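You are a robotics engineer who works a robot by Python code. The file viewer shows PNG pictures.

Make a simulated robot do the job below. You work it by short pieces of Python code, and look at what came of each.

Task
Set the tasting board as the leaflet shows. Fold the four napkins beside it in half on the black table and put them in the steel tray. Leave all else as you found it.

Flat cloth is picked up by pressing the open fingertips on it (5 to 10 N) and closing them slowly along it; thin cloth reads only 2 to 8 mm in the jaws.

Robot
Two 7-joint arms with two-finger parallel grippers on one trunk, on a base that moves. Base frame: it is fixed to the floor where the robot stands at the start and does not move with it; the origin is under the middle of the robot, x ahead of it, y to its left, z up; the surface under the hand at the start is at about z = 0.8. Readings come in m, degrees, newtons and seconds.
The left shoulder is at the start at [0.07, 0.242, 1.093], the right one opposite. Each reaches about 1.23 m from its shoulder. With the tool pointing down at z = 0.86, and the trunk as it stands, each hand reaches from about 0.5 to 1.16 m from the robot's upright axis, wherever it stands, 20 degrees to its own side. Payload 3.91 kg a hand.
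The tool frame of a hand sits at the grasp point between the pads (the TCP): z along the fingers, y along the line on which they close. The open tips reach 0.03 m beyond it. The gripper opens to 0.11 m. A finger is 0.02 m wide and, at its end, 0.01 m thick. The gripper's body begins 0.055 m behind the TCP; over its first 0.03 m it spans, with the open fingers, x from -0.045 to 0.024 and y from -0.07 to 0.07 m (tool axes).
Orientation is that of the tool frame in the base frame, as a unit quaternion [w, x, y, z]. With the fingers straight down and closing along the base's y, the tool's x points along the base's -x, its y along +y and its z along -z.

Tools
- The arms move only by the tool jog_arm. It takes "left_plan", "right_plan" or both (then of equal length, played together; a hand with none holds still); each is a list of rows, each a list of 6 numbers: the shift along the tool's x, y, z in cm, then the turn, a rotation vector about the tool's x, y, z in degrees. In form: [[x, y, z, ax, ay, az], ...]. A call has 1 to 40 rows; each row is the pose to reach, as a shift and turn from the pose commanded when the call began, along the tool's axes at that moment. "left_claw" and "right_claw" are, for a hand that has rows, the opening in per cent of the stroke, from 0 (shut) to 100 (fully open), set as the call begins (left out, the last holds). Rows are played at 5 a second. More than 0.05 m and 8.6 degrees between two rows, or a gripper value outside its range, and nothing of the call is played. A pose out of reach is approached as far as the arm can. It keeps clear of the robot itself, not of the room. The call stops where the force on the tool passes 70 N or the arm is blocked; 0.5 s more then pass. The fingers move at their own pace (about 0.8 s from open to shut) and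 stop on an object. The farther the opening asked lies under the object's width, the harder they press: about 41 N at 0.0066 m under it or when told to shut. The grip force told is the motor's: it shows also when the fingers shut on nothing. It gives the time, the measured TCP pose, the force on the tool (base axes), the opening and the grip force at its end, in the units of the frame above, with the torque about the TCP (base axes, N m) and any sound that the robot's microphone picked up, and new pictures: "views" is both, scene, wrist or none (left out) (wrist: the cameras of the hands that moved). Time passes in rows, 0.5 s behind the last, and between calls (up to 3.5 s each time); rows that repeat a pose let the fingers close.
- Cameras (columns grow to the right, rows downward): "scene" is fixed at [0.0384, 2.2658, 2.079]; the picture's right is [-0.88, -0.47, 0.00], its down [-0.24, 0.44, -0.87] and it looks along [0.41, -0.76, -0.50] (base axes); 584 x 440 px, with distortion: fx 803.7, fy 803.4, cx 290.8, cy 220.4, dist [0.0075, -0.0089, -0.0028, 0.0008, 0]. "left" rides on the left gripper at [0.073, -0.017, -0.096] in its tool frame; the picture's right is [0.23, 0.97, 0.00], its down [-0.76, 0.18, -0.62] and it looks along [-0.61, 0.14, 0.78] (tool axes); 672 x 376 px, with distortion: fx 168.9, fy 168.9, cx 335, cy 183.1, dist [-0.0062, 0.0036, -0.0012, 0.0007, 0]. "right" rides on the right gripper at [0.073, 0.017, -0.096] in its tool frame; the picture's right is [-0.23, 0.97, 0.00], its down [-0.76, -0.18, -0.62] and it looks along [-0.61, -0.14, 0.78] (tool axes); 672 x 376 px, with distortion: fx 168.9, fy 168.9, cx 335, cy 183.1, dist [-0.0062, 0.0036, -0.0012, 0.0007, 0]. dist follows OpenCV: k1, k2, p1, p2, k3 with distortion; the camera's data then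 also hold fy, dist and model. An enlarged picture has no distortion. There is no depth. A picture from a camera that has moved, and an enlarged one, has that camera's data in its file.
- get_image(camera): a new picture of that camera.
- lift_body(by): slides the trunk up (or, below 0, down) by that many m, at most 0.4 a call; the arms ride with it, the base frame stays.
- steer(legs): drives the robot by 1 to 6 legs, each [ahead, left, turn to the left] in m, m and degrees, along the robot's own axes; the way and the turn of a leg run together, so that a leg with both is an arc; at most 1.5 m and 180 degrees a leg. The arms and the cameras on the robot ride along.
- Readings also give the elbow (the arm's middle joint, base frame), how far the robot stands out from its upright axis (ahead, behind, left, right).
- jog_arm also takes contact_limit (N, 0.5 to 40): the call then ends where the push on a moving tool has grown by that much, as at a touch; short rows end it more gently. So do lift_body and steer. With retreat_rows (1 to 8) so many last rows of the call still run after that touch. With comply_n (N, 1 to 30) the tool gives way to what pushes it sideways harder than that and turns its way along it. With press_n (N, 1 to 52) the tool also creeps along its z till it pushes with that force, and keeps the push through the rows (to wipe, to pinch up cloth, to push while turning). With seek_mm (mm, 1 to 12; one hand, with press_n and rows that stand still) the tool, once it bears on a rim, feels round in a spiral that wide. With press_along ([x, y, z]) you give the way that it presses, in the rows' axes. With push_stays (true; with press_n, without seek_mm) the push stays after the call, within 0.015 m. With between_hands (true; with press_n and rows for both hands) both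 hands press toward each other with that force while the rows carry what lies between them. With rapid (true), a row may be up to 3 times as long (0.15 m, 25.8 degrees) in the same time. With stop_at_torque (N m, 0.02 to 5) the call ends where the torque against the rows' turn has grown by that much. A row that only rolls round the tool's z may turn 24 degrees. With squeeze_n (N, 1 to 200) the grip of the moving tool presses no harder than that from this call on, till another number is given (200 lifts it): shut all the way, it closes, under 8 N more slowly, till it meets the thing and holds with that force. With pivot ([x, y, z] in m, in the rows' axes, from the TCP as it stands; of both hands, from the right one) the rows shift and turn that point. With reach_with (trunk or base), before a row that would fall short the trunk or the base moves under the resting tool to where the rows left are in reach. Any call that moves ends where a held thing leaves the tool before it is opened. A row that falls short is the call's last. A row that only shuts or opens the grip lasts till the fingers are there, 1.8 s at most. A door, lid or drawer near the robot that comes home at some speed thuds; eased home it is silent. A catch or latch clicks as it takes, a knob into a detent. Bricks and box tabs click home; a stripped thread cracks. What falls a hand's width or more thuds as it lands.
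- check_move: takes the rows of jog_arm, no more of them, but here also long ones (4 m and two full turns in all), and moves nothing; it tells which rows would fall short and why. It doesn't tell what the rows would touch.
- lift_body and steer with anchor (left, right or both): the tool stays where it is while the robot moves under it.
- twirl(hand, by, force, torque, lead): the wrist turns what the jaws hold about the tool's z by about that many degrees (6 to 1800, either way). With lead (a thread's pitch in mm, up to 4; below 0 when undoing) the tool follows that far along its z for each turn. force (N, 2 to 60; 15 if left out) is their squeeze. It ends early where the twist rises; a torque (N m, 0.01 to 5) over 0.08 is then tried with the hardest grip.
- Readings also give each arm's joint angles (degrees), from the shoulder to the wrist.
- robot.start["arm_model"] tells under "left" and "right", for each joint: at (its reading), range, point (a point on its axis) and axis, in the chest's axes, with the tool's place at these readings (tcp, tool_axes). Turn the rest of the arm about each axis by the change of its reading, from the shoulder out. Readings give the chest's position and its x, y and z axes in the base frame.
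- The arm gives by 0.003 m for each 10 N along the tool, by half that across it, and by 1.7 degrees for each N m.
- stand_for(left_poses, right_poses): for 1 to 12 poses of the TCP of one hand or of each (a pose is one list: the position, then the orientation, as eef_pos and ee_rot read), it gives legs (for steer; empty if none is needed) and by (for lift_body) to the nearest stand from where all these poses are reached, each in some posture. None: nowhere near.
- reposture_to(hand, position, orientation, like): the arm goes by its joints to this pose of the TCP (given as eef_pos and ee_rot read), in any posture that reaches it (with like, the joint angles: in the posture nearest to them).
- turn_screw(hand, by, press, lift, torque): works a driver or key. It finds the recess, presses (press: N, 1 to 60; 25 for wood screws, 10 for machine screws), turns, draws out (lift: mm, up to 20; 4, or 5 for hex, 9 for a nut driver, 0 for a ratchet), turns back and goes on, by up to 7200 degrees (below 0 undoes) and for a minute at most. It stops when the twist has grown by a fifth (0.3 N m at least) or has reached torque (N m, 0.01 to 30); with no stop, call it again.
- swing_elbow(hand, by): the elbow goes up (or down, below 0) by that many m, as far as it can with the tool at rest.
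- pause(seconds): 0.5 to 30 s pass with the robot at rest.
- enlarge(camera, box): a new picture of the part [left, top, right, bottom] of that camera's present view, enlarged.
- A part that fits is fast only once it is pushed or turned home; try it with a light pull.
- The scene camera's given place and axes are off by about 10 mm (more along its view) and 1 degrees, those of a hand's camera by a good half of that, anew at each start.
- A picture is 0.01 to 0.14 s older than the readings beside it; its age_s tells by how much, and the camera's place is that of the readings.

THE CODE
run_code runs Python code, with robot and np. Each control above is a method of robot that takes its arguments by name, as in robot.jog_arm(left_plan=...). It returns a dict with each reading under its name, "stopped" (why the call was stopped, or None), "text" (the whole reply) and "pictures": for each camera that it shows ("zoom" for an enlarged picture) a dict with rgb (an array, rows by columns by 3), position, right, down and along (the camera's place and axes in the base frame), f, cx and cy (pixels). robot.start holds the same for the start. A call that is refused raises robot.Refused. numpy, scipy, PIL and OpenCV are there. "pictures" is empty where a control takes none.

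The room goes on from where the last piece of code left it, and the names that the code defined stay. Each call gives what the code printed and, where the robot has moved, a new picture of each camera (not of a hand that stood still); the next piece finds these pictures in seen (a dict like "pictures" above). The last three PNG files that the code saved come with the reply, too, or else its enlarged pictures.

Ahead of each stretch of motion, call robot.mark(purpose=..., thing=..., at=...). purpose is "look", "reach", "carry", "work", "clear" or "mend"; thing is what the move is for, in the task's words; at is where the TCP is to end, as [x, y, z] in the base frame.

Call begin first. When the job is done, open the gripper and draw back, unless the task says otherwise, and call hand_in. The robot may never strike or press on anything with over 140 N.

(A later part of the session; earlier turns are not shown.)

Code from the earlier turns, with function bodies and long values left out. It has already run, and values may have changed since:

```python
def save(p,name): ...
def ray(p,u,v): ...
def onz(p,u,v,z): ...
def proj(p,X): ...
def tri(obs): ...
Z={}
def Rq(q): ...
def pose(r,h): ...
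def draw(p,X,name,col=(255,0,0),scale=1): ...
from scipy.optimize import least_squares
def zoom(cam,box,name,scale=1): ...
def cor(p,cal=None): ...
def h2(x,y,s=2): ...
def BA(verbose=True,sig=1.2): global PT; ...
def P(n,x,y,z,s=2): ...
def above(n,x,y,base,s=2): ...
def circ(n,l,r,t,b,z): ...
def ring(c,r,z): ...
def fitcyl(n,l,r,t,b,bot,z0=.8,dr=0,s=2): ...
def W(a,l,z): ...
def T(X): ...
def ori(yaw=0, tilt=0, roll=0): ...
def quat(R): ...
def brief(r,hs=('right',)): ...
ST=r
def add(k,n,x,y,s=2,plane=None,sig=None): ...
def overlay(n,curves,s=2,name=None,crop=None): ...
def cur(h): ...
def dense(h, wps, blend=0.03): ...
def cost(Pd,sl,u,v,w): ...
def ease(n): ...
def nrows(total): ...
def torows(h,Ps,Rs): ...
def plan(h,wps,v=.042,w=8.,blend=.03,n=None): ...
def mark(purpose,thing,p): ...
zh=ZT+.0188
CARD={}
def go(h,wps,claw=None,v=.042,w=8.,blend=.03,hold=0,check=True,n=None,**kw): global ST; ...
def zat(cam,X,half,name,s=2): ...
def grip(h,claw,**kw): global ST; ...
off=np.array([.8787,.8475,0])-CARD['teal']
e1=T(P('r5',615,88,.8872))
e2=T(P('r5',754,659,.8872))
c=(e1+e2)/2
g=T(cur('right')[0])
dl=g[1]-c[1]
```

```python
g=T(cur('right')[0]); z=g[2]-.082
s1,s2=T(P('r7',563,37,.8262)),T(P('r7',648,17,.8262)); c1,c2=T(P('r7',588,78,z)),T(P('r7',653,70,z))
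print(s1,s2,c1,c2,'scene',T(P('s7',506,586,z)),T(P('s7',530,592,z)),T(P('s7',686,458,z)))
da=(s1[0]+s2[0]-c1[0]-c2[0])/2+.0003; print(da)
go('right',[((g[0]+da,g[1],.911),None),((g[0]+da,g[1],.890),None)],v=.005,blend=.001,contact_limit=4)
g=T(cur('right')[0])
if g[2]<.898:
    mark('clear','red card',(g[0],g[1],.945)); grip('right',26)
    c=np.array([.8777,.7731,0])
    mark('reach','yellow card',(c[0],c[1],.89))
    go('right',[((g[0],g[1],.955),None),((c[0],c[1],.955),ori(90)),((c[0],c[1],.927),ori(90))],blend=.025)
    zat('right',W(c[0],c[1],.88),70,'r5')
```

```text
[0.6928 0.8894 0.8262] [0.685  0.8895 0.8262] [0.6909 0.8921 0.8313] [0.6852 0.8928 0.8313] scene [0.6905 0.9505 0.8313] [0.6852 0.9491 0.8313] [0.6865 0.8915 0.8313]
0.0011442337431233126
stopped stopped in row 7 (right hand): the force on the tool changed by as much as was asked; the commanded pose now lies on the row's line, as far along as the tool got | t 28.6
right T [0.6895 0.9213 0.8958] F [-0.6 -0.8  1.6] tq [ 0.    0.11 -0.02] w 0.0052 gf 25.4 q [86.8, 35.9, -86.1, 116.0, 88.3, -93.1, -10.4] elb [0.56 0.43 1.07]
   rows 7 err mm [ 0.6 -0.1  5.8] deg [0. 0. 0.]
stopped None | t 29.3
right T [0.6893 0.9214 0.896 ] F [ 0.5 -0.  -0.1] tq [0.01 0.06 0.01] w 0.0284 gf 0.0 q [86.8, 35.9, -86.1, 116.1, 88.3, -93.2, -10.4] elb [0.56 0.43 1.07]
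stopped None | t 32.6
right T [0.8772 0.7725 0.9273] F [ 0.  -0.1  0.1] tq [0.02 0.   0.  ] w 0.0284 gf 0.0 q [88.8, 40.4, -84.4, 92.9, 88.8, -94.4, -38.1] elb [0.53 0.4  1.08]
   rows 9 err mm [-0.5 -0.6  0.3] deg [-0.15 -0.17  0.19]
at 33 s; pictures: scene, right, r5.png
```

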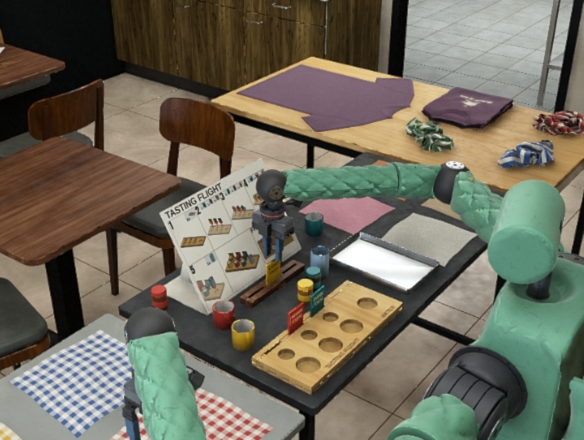

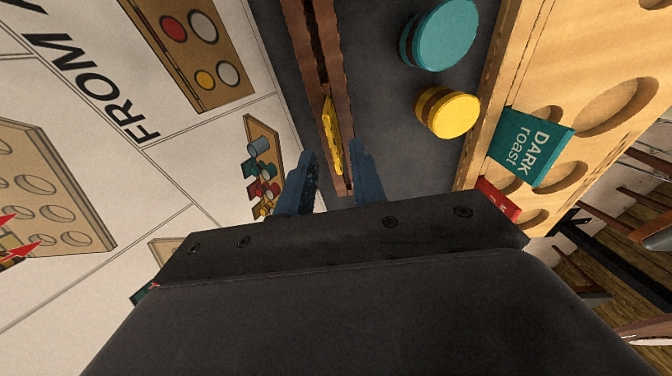

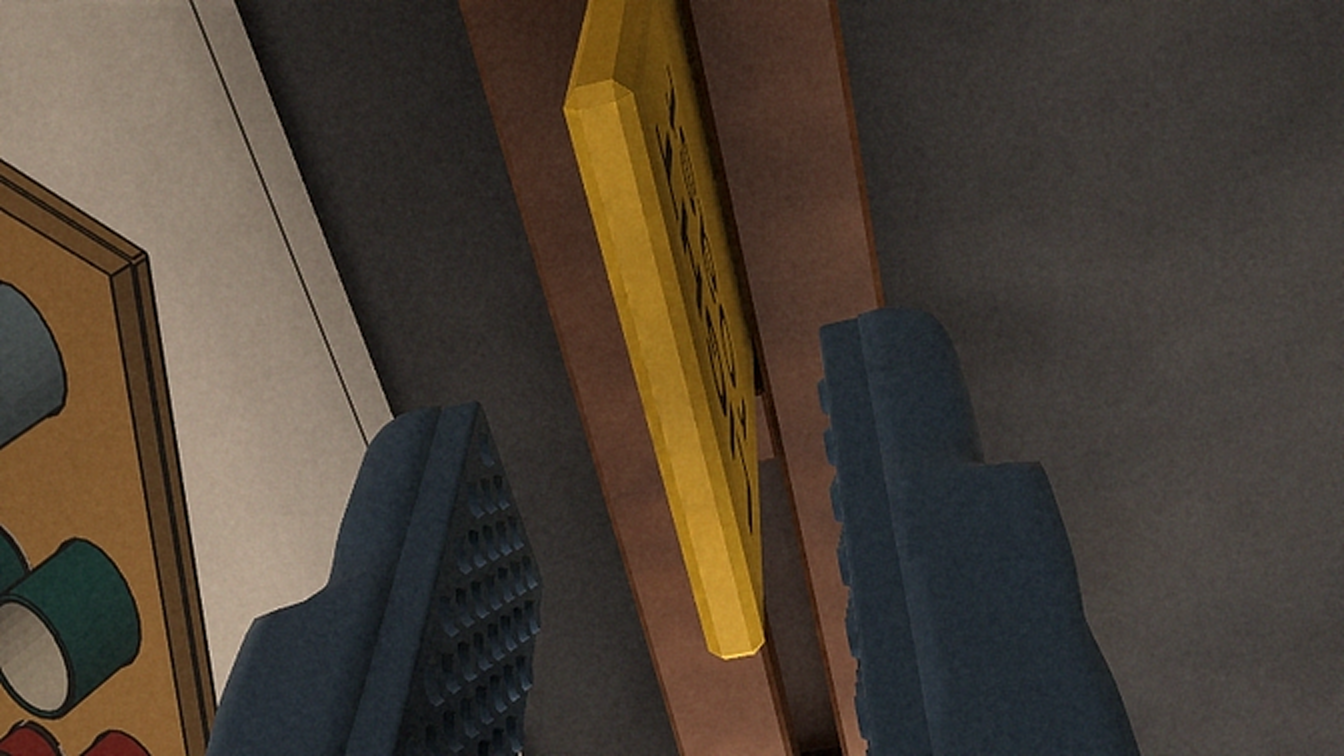

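```python
zoom('right',[370,0,500,150],'rj2',2)
e1=T(P('r5',599,83,.8872)); e2=T(P('r5',739,657,.8872)); c=(e1+e2)/2; print(e1,e2,c)
assert abs(c[0]-.878)<.003 and abs(c[1]-.773)<.003
go('right',[((c[0],c[1],.890),ori(90))],v=.02)
grip('right',0)
g=T(cur('right')[0]); dl=g[1]-c[1]
if ST['right_grip_width']>.002:
    mark('carry','yellow card',(.689,1.0157,.895))
    go('right',[((g[0],g[1],.97),None),((.6895,1.0157+dl,.975),ori(90)),((.6895,1.0157+dl,.916),ori(90))],blend=.035,v=.038)
    zat('right',W(.6895,1.0157,.83),60,'r7'); zat('scene',W(.6895,1.0157,.85),49,'s7')
```

```text
[0.8769 0.7424 0.8872] [0.8779 0.8012 0.8872] [0.8774 0.7718 0.8872]
stopped None | t 33.8
right T [0.8785 0.7721 0.8894] F [ 0.4 -0.   0.2] tq [0.01 0.05 0.  ] w 0.0284 gf 0.1 q [86.2, 40.4, -84.8, 92.6, 87.3, -92.5, -38.0] elb [0.53 0.4  1.06]
   rows 4 err mm [ 1.2  0.3 -0.6] deg [ 0.15  0.17 -0.3 ]
stopped None | t 35.9
right T [0.8778 0.772  0.8898] F [ 0.3 -0.1 -0.2] tq [0.01 0.03 0.  ] w 0.0052 gf 24.9 q [87.6, 40.6, -86.2, 92.8, 88.2, -91.8, -37.8] elb [0.53 0.4  1.07]
stopped None | t 39.0
right T [0.6892 1.0163 0.9154] F [ 0.4  0.2 -0.4] tq [-0.01  0.04  0.  ] w 0.0052 gf 25.6 q [89.5, 26.0, -86.4, 111.3, 90.3, -93.0, -5.1] elb [0.6  0.52 1.08]
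   rows 13 err mm [-0.3  0.4 -0.6] deg [ 0.09 -0.07  0.19]
at 39 s; pictures: scene, right, rj2.png, r7.png, s7.png
```

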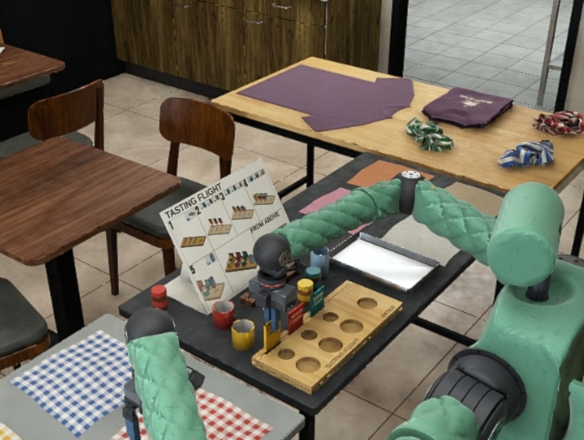

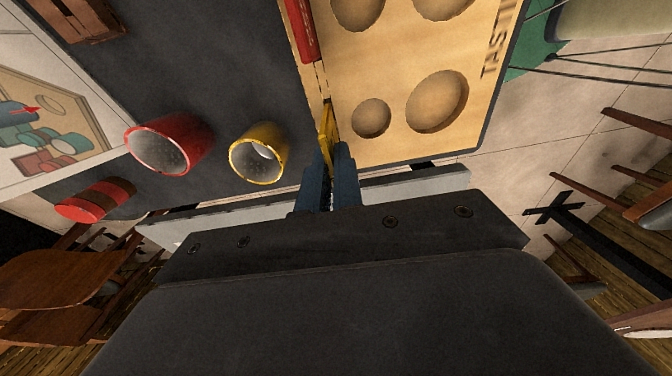

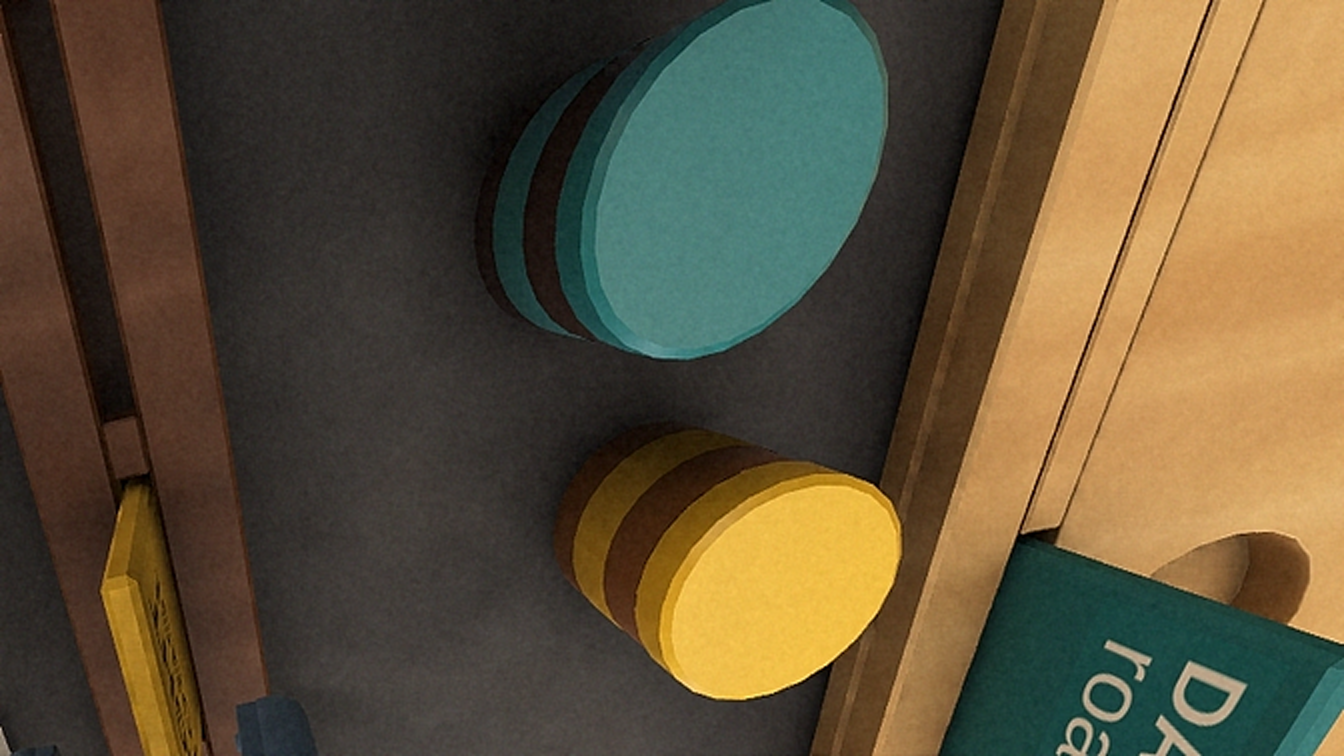

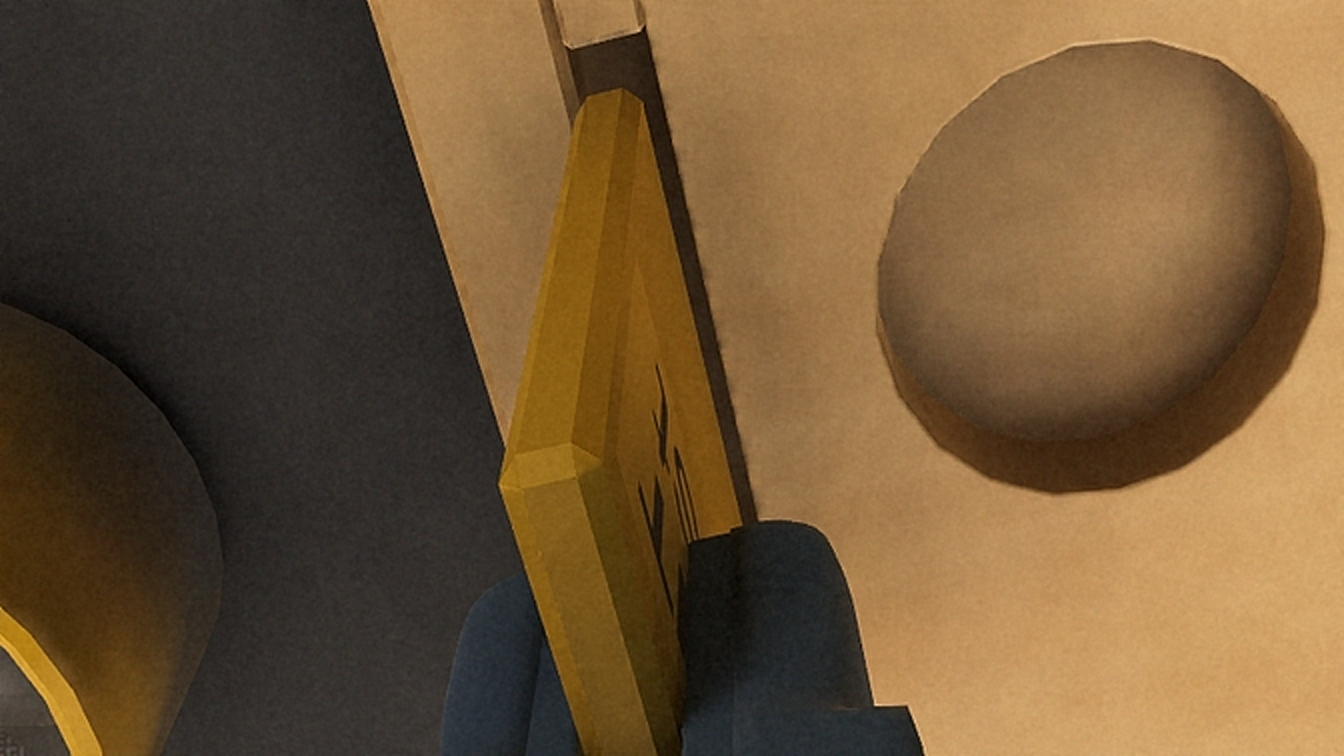

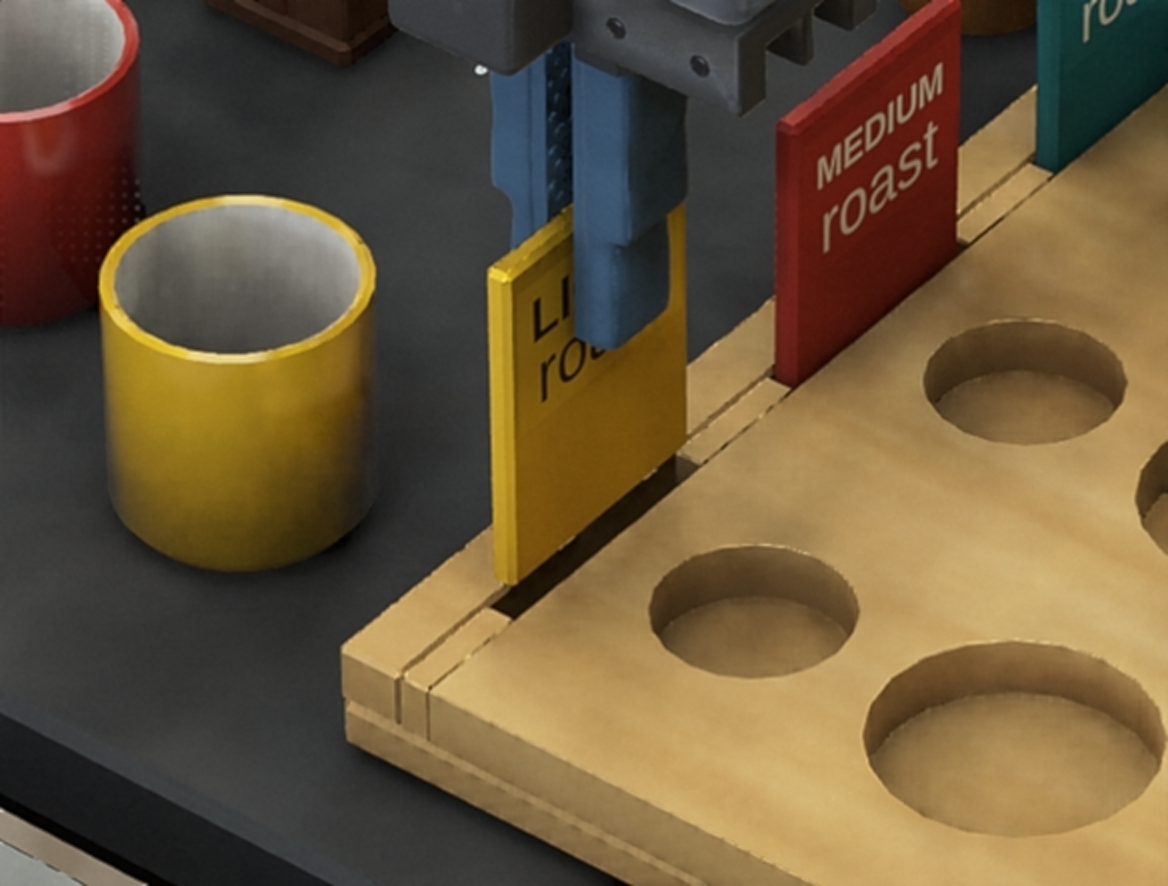

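```python
zoom('right',[40,90,310,240],'rc',2)
g=T(cur('right')[0]); z=g[2]-.0815
s1,s2=T(P('r7',565,52,.8262)),T(P('r7',649,31,.8262)); c1,c2=T(P('r7',578,107,z)),T(P('r7',643,99,z))
print(s1,s2,c1,c2,'scene',T(P('s7',494,578,z)),T(P('s7',518,584,z)),T(P('s7',686,441,z)))
da=(s1[0]+s2[0]-c1[0]-c2[0])/2+.0003; print(da)
go('right',[((g[0]+da,g[1]-.0006,.911),None),((g[0]+da,g[1]-.0006,.890),None)],v=.005,blend=.001,contact_limit=4)
def fitring(obs,g,rfix=None):
    # obs: (pic,l,r,t,b) outline of a level circle; g: table-frame guess (a,l,z)
    def f(x):
        out=[]
        for n,l,r_,t_,b in obs:
            Q=(proj(cor(Z[n]),ring(x,x[3],x[2]))+.5)*2-.5
            out+=[m-q for m,q in zip((Q[:,0].min(),Q[:,0].max(),Q[:,1].min(),Q[:,1].max()),(l,r_,t_,b)) if q is not None]
        return out
    o=least_squares(f,[*W(*g),.02],x_scale=.01); return T(o.x[:3]),round(o.x[3],4),np.round(o.fun,1)
print('tjar',fitring([('sc',886,1053,342,440),('rj2',594,884,None,345),('rj',634,792,440,573)],(.78,.718,.862)))
print('yjar',fitring([('sc',789,960,489,586),('rj2',672,901,482,698),('rj',683,816,638,728)],(.762,.78,.862)))
print('glass',fitring([('sc',938,1158,94,212),('rj',511,821,33,395)],(.806,.65,.885)))
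```

```text
[0.693  0.985  0.8262] [0.6853 0.9851 0.8262] [0.6922 0.988  0.8339] [0.6865 0.9887 0.8339] scene [0.6916 1.0462 0.8339] [0.6865 1.0447 0.8339] [0.6876 0.987  0.8339]
0.00011112141607708652
stopped stopped in row 4 (right hand): the force on the tool changed by as much as was asked; the commanded pose now lies on the row's line, as far along as the tool got | t 40.3
right T [0.6898 1.0157 0.9097] F [ 0.1 -0.3 -0.4] tq [0.04 0.   0.  ] w 0.0052 gf 25.0 q [89.1, 26.1, -86.5, 111.2, 89.9, -92.9, -5.2] elb [0.6  0.52 1.08]
   rows 7 err mm [ 0.5 -0.  19.7] deg [0. 0. 0.]
tjar (array([0.7806, 0.7174, 0.8618]), np.float64(0.0189), array([ 0.9, -2.8,  3.9, -4.5,  1.7,  1.6,  2.9, -0.7, -3.6, -5.9,  0.2]))
yjar (array([0.7622, 0.7804, 0.8625]), np.float64(0.0192), array([-1.1, -2.5,  0.6, -1.1,  0.5,  2.5,  2.1, -0.3, -0.2, -1.4, -6. , -0.2]))
glass (array([0.8059, 0.6507, 0.8839]), np.float64(0.0258), array([-0.6, -2.1,  1.9, -0.9,  0.3,  0.7, -0.9,  0.2]))
at 40 s; pictures: scene, right, rc.png
```

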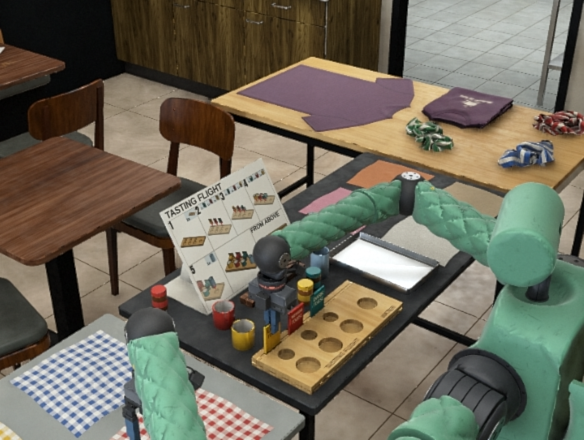

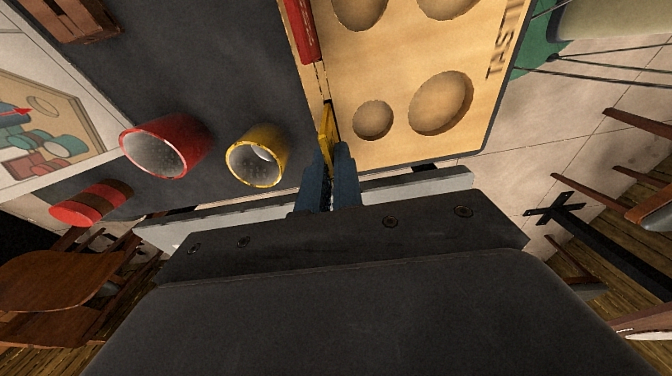

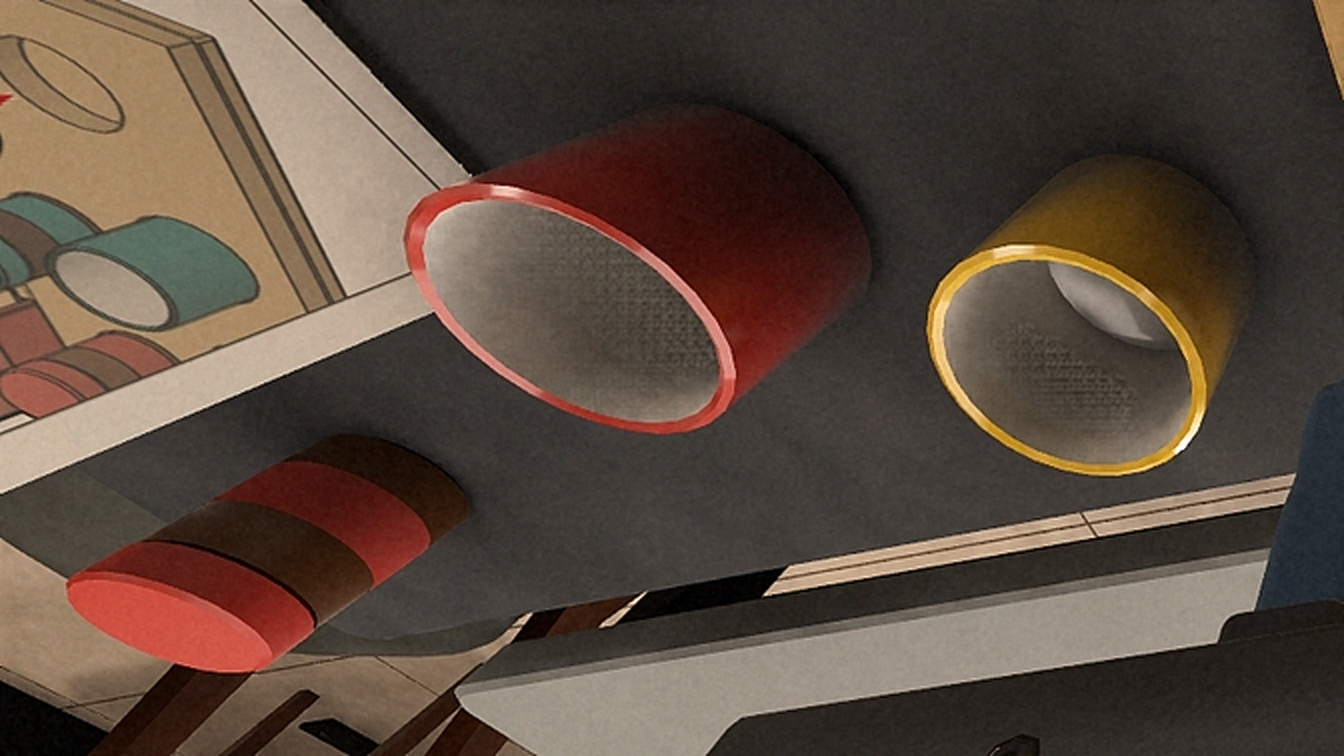

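```python
zat('right',W(.6895,.99,.83),35,'r7'); zat('scene',W(.6895,1.0157,.84),49,'s7')
```

```text
at 40 s; pictures: r7.png, s7.png
```

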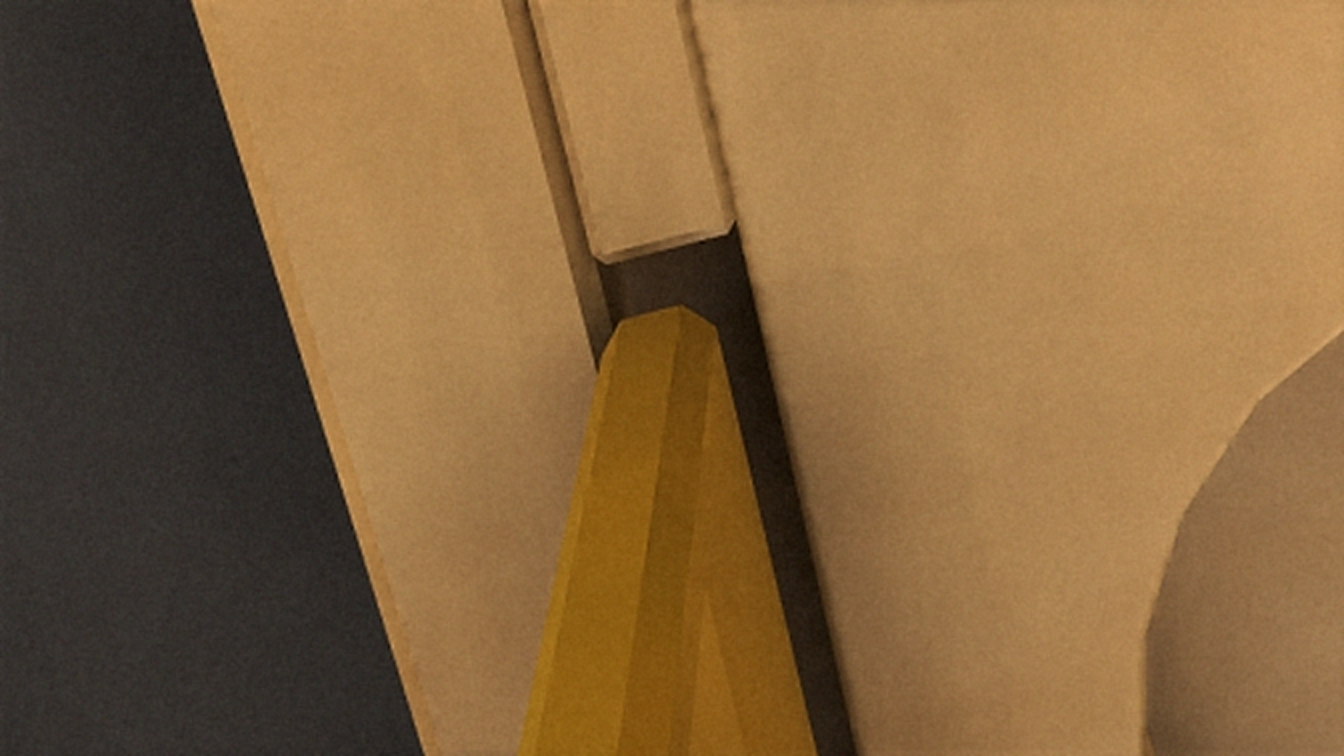

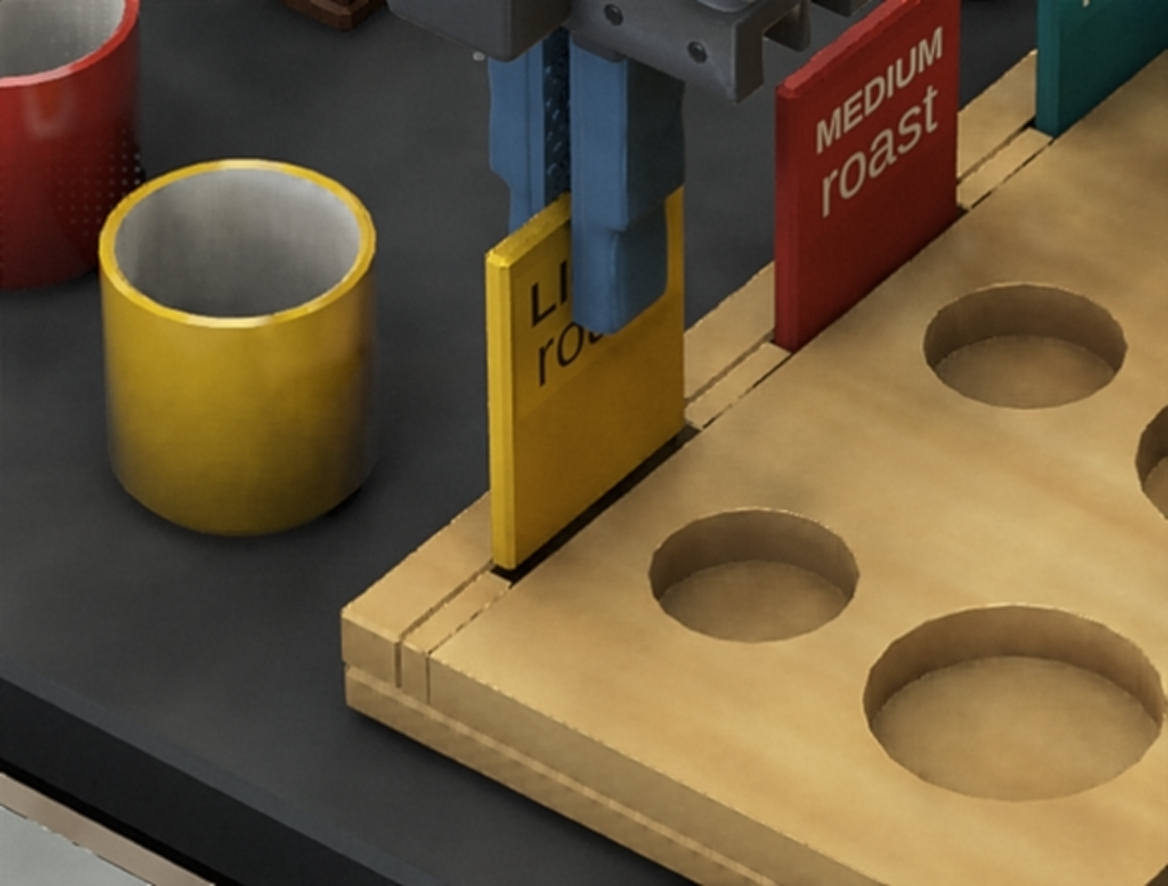

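```python
g=T(cur('right')[0])
go('right',[((g[0]-.0012,g[1],g[2]+.0003),None),((g[0]-.0012,g[1],.890),None)],v=.004,blend=.0002,contact_limit=4)
zat('scene',W(.6895,1.0157,.84),49,'s7')
print('ycup',fitring([('scup',852,1071,458,591),('rc',926,1206,244,477),('r2',1044,1225,481,633)],(.78,1.02,.857)))
print('rcup',fitring([('scup',675,886,279,402),('rc',404,736,182,434)],(.87,.99,.857)))
print('rjar',fitring([('scup',106,243,140,220),('rc',67,270,580,672)],(1.057,1.04,.862)))
```

```text
stopped stopped in row 7 (right hand): the force on the tool changed by as much as was asked; the commanded pose now lies on the row's line, as far along as the tool got | t 42.3
right T [0.6881 1.015  0.8956] F [ 0.1 -0.3  1.4] tq [-0.03 -0.01  0.  ] w 0.0052 gf 25.3 q [88.1, 26.2, -87.0, 111.5, 88.8, -92.3, -5.2] elb [0.6  0.52 1.07]
   rows 7 err mm [-0.5 -0.8  5.6] deg [0. 0. 0.]
ycup (array([0.7774, 1.0238, 0.8575]), np.float64(0.0289), array([ 1.4, -0.7,  1.1, -0. , -2.1,  0.4,  0.8,  0.1, -0.4,  0.5, -0.5, -1.4]))
rcup (array([0.8706, 0.99  , 0.8572]), np.float64(0.0288), array([ 2.2, -0.1,  3.2,  2.6, -2.7, -0. ,  1.7,  0.1]))
rjar (array([1.0543, 1.041 , 0.8626]), np.float64(0.0196), array([-0.7,  1.5,  4.3,  2.8, -0.3, -3.3, -0.8,  3.1]))
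at 42 s; pictures: scene, right, s7.png
```

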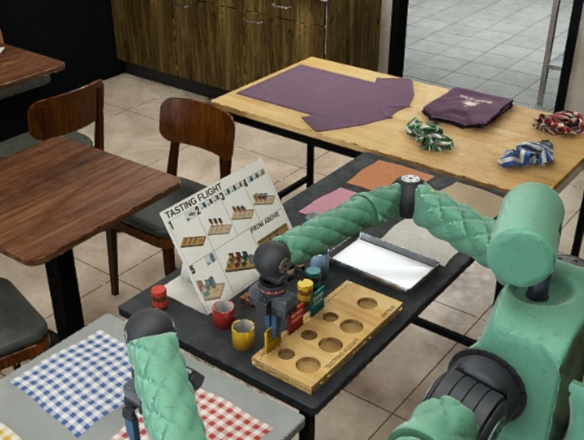

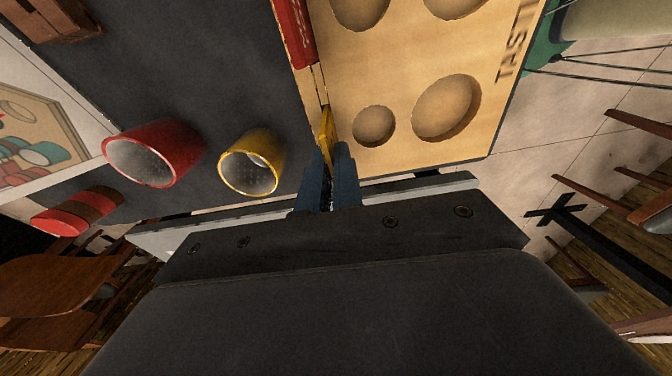

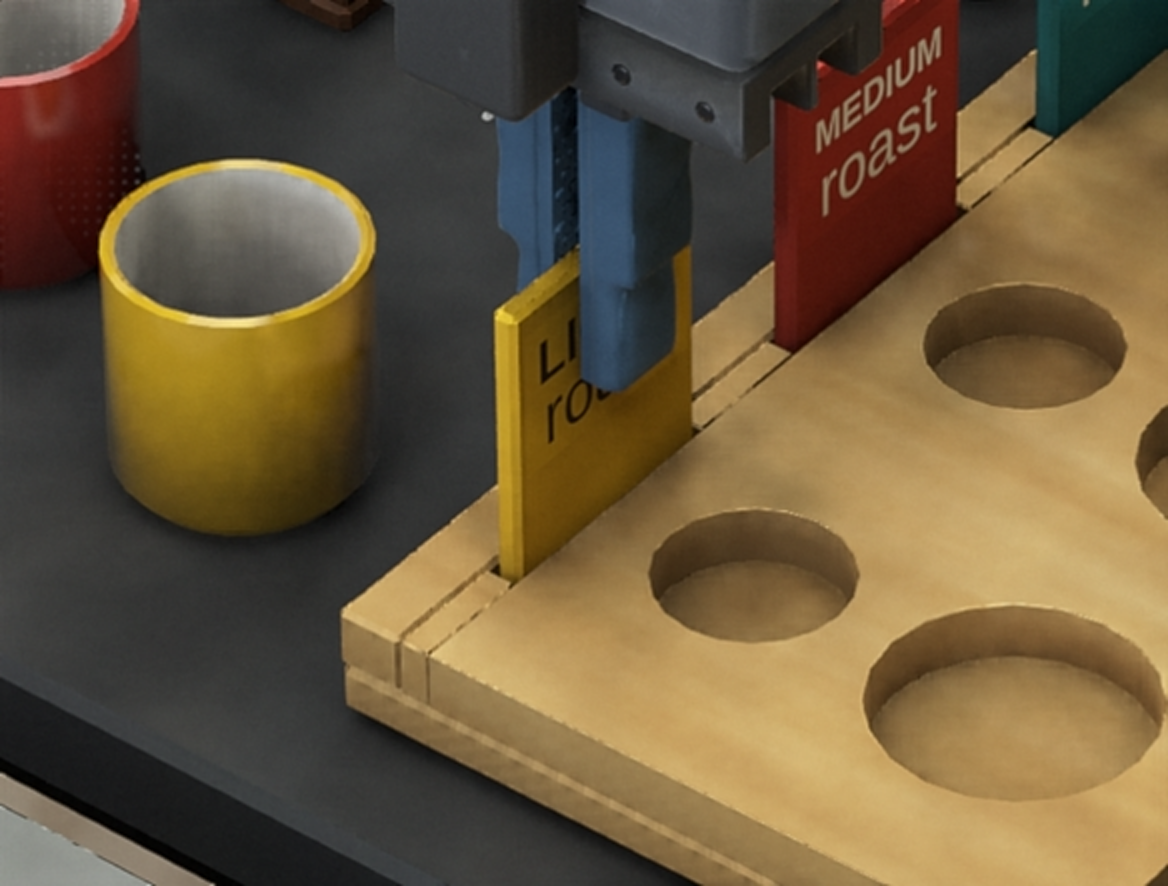

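```python
HOLE=dict(j1=(.6488,1.0155),j2=(.6488,.9207),j3=(.6488,.8259),c1=(.5828,1.0155),c2=(.5828,.9207),c3=(.5828,.8259),w=(.6045,.7157))
OBJ=dict(yjar=(.7622,.7804),tjar=(.7806,.7174),rjar=(1.055,1.041),ycup=(.7774,1.0238),rcup=(.8712,.9898),glass=(.8059,.6507))
g=T(cur('right')[0]); mark('clear','yellow card',(g[0],g[1],.945)); grip('right',49)
o=OBJ['yjar']; Rg=ori(-12)
mark('reach','yellow jar',(*o,.864))
go('right',[((g[0],g[1],.95),None),((*o,.95),Rg),((*o,.864),Rg)],blend=.02,hold=1)
grip('right',0,squeeze_n=18)
g=T(cur('right')[0]); Rh=cur('right')[1]
d=np.array([g[0]-o[0],g[1]-o[1],0]); xt=T(Rh[:,0]); d=xt*(d@xt); print('offset in hand',d)
hl=np.array(HOLE['j1'])+d[:2]
if .036<ST['right_grip_width']<.043:
    mark('carry','yellow jar',(*hl,.876))
    go('right',[((g[0],g[1],.98),None),((*hl,.98),Rg),((*hl,.895),Rg)],blend=.022,v=.038)
    zat('right',W(*HOLE['j1'],.83),70,'r7'); zat('scene',W(*HOLE['j1'],.85),49,'s7')
```

```text
stopped None | t 43.1
right T [0.6883 1.0156 0.8949] F [ 0.2  0.  -0.1] tq [ 0.    0.02 -0.01] w 0.0536 gf 0.0 q [88.1, 26.1, -87.1, 111.4, 88.8, -92.4, -5.2] elb [0.6  0.52 1.07]
stopped None | t 47.1
right T [0.7622 0.7799 0.8644] F [ 0.3 -0.1 -0.2] tq [0.01 0.03 0.  ] w 0.0536 gf 0.0 q [86.6, 47.2, -88.4, 110.0, 87.3, -89.6, 74.7] elb [0.49 0.35 1.06]
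   rows 19 err mm [ 0.  -0.5  0.4] deg [ 0.11 -0.   -0.09]
stopped None | t 48.5
right T [0.7617 0.7801 0.8643] F [ 0.  -0.3  0.7] tq [-0.03  0.07  0.  ] w 0.0402 gf 15.2 q [86.6, 47.2, -88.3, 110.1, 87.2, -89.6, 74.8] elb [0.49 0.35 1.06]
offset in hand [-0.0005  0.0001  0.    ]
stopped None | t 51.7
right T [0.6483 1.0156 0.8941] F [ 0.2  0.  -0.7] tq [0.   0.02 0.  ] w 0.0402 gf 15.8 q [89.4, 26.8, -88.4, 116.4, 89.6, -91.1, 101.5] elb [0.6  0.51 1.08]
   rows 14 err mm [-0.1  0.  -0.9] deg [ 0.11 -0.   -0.09]
at 52 s; pictures: scene, right, r7.png, s7.png
```

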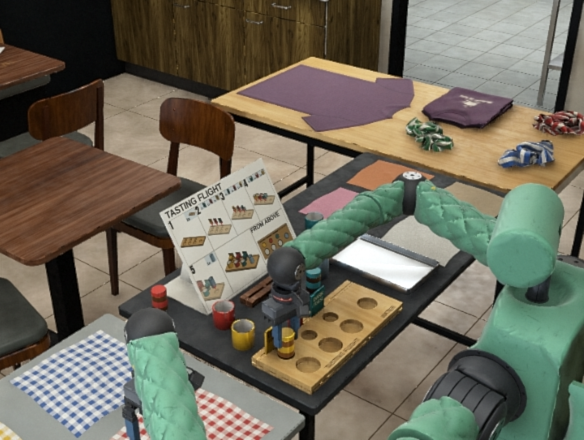

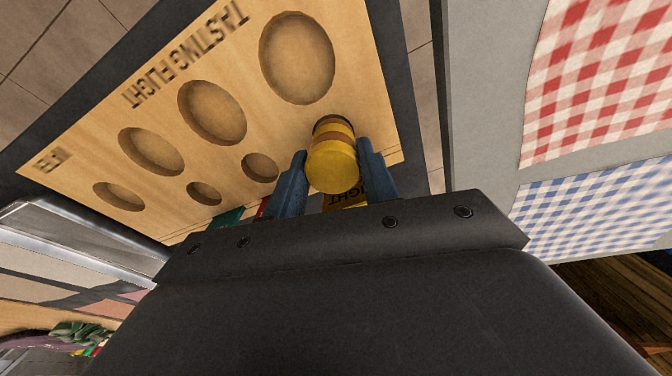

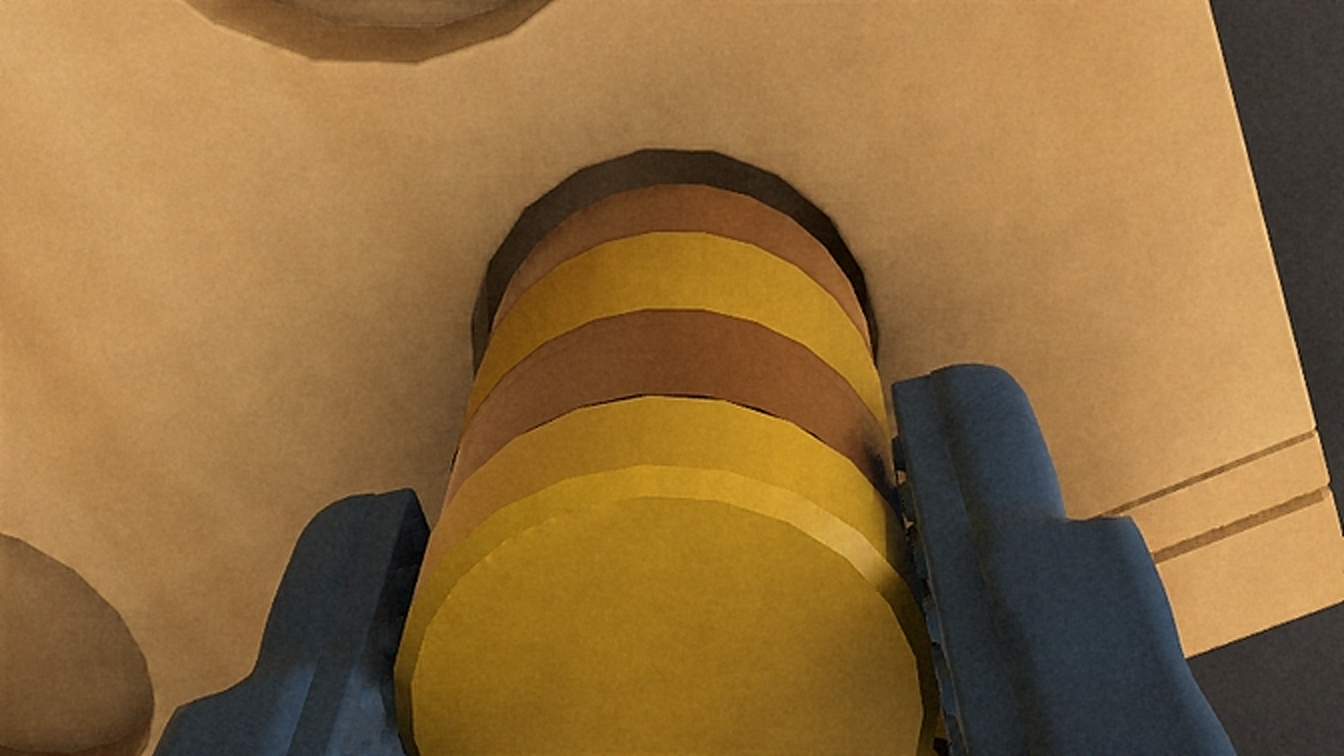

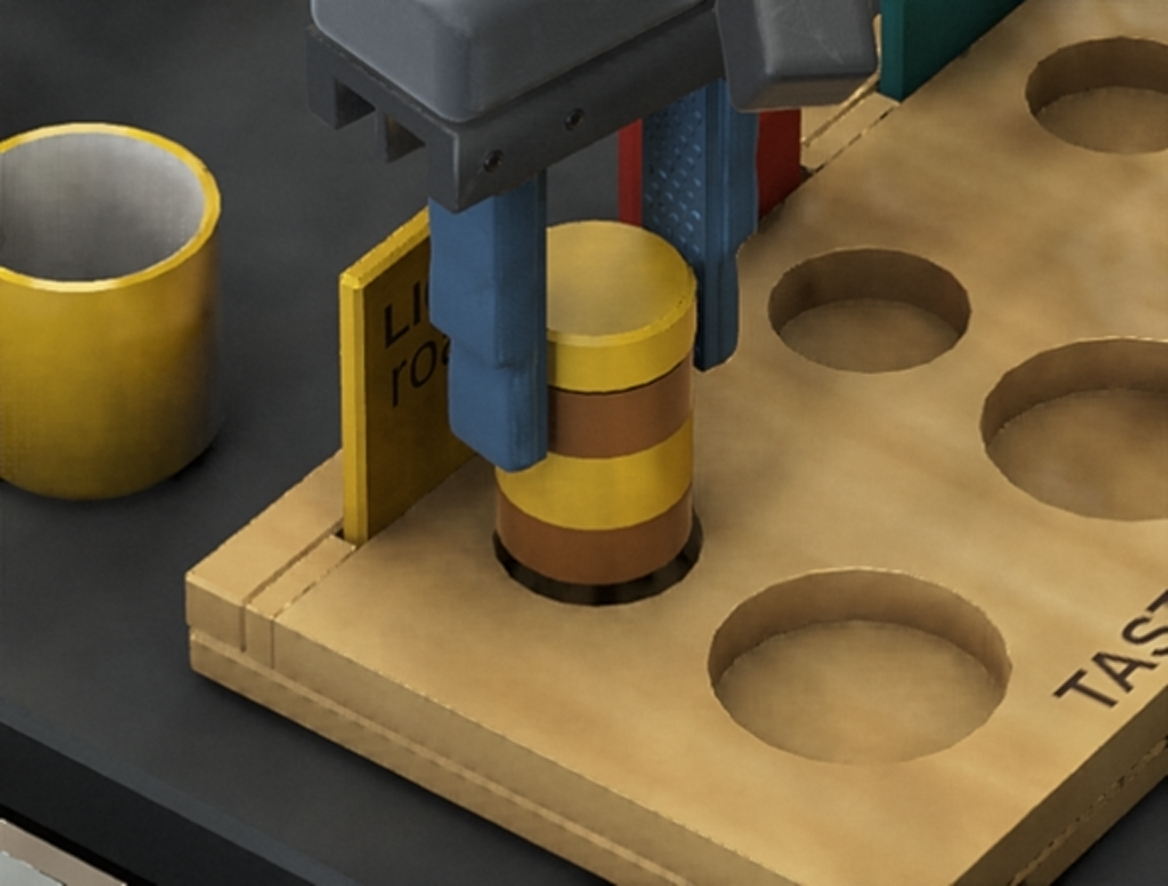

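```python
g=T(cur('right')[0]); z=g[2]-.0628
print(T(P('r7',680,149,.8262)),T(P('r7',685,184,z)))
go('right',[((g[0]-.0005,g[1]-.0003,g[2]-.003),None),((g[0]-.0005,g[1]-.0003,.871),None)],v=.005,blend=.001,contact_limit=4)
zat('scene',W(*HOLE['j1'],.85),49,'s7')
```

```text
[0.6287 1.0252 0.8262] [0.6304 1.025  0.8313]
stopped stopped in row 7 (right hand): the force on the tool changed by as much as was asked; the commanded pose now lies on the row's line, as far along as the tool got | t 53.5
right T [0.6484 1.0153 0.8782] F [1.  0.9 1.2] tq [-0.05 -0.02  0.01] w 0.0402 gf 15.5 q [88.4, 26.7, -89.5, 116.4, 88.0, -90.1, 101.5] elb [0.6  0.51 1.07]
   rows 7 err mm [0.6 0.  7.2] deg [0. 0. 0.]
at 54 s; pictures: scene, right, s7.png
```

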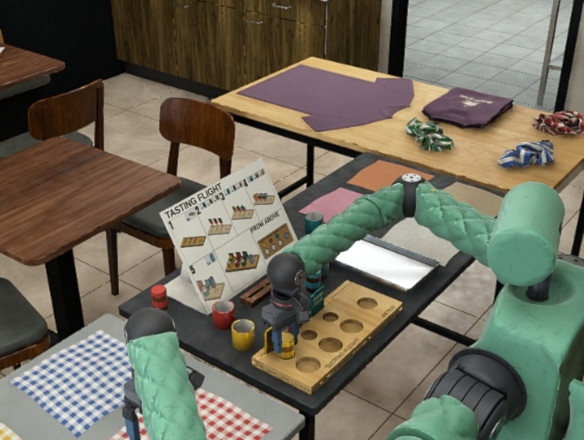

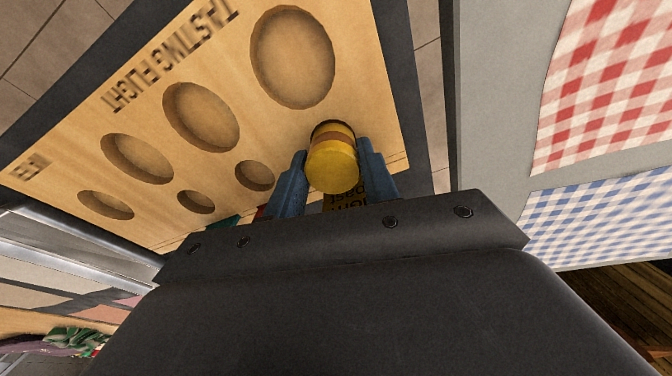

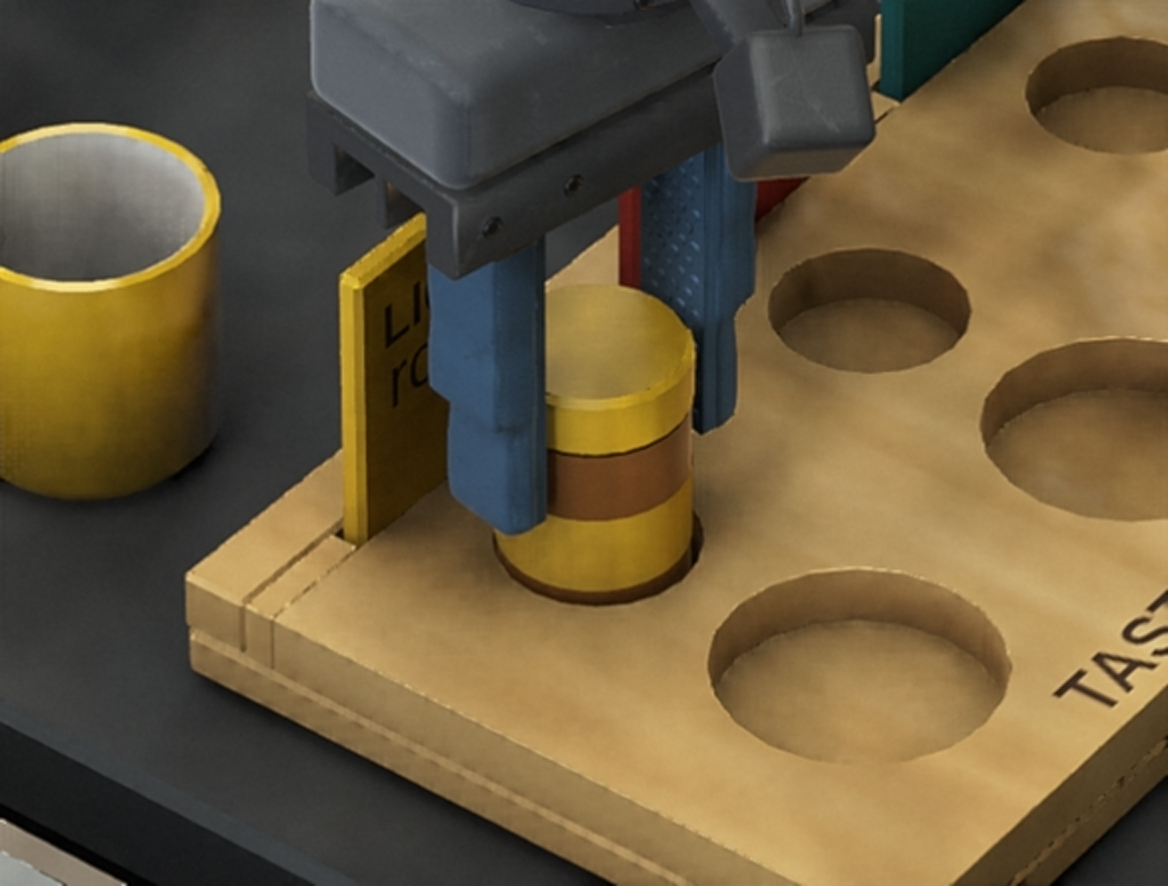

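```python
def fetch(name,o,hole,hname,Rg,zg,zhov,wr,zc=.98,zup=.95,squeeze=18,Rp=None,blend=.022):
    g=T(cur('right')[0]); Rp=Rg if Rp is None else Rp
    mark('reach',name,(*o,zg))
    go('right',[((g[0],g[1],zup),None),((*o,zup),Rg),((*o,zg),Rg)],blend=.02,hold=1)
    grip('right',0,squeeze_n=squeeze)
    carry(name,o,hole,Rp,zhov,wr,zc,blend)
def carry(name,o,hole,Rp,zhov,wr,zc=.98,blend=.022):
    global ZG
    g=T(cur('right')[0]); Rh=cur('right')[1]; ZG=g[2]
    d=Rh.T@W(g[0]-o[0],g[1]-o[1],0); d[1]=0; d=T(Rp@d); print('offset in hand',d)
    hl=np.array(HOLE[hole])+d[:2]+[-.0003,-.0002]
    assert wr[0]<ST['right_grip_width']<wr[1]
    mark('carry',name,(*hl,zhov-.017))
    go('right',[((g[0],g[1],zc),None),((*hl,zc),Rp),((*hl,zhov),Rp)],blend=blend,v=.038)
    zat('right',W(*HOLE[hole],.83),80,'r7'); zat('scene',W(*HOLE[hole],.85),49,'s7')
g=T(cur('right')[0]); mark('clear','yellow jar',(g[0],g[1],.945)); grip('right',48)
fetch('teal jar',OBJ['tjar'],'j3','',ori(-25),.864,.895,(.036,.043),Rp=ori(-12))
```

```text
stopped None | t 54.1
right T [0.6475 1.0149 0.8777] F [-0.   0.1 -0.3] tq [-0.01  0.    0.  ] w 0.0532 gf 0.0 q [88.4, 26.8, -89.6, 116.5, 88.0, -90.1, 101.6] elb [0.6  0.51 1.07]
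stopped None | t 57.3
right T [0.7813 0.7176 0.865 ] F [ 0.2 -0.1  0. ] tq [0.01 0.01 0.01] w 0.0532 gf 0.0 q [86.8, 51.5, -88.5, 107.7, 87.3, -89.2, 81.0] elb [0.46 0.32 1.06]
   rows 14 err mm [0.7 0.2 1. ] deg [ 0.08 -0.24 -0.05]
stopped None | t 58.7
right T [0.781  0.718  0.8645] F [0.9 0.6 0.6] tq [ 0.04 -0.04 -0.01] w 0.0396 gf 16.0 q [86.8, 51.4, -88.5, 107.7, 87.3, -89.3, 81.1] elb [0.46 0.32 1.06]
offset in hand [ 0.0002 -0.     -0.    ]
stopped None | t 61.4
right T [0.649  0.825  0.8957] F [-0.   0.2 -0.8] tq [-0.02 -0.01  0.01] w 0.0396 gf 16.2 q [88.5, 48.0, -87.8, 124.4, 89.6, -91.1, 88.3] elb [0.49 0.35 1.08]
   rows 11 err mm [ 0.3 -0.6  0.7] deg [ 0.23  0.11 -0.09]
at 61 s; pictures: scene, right, r7.png, s7.png
```

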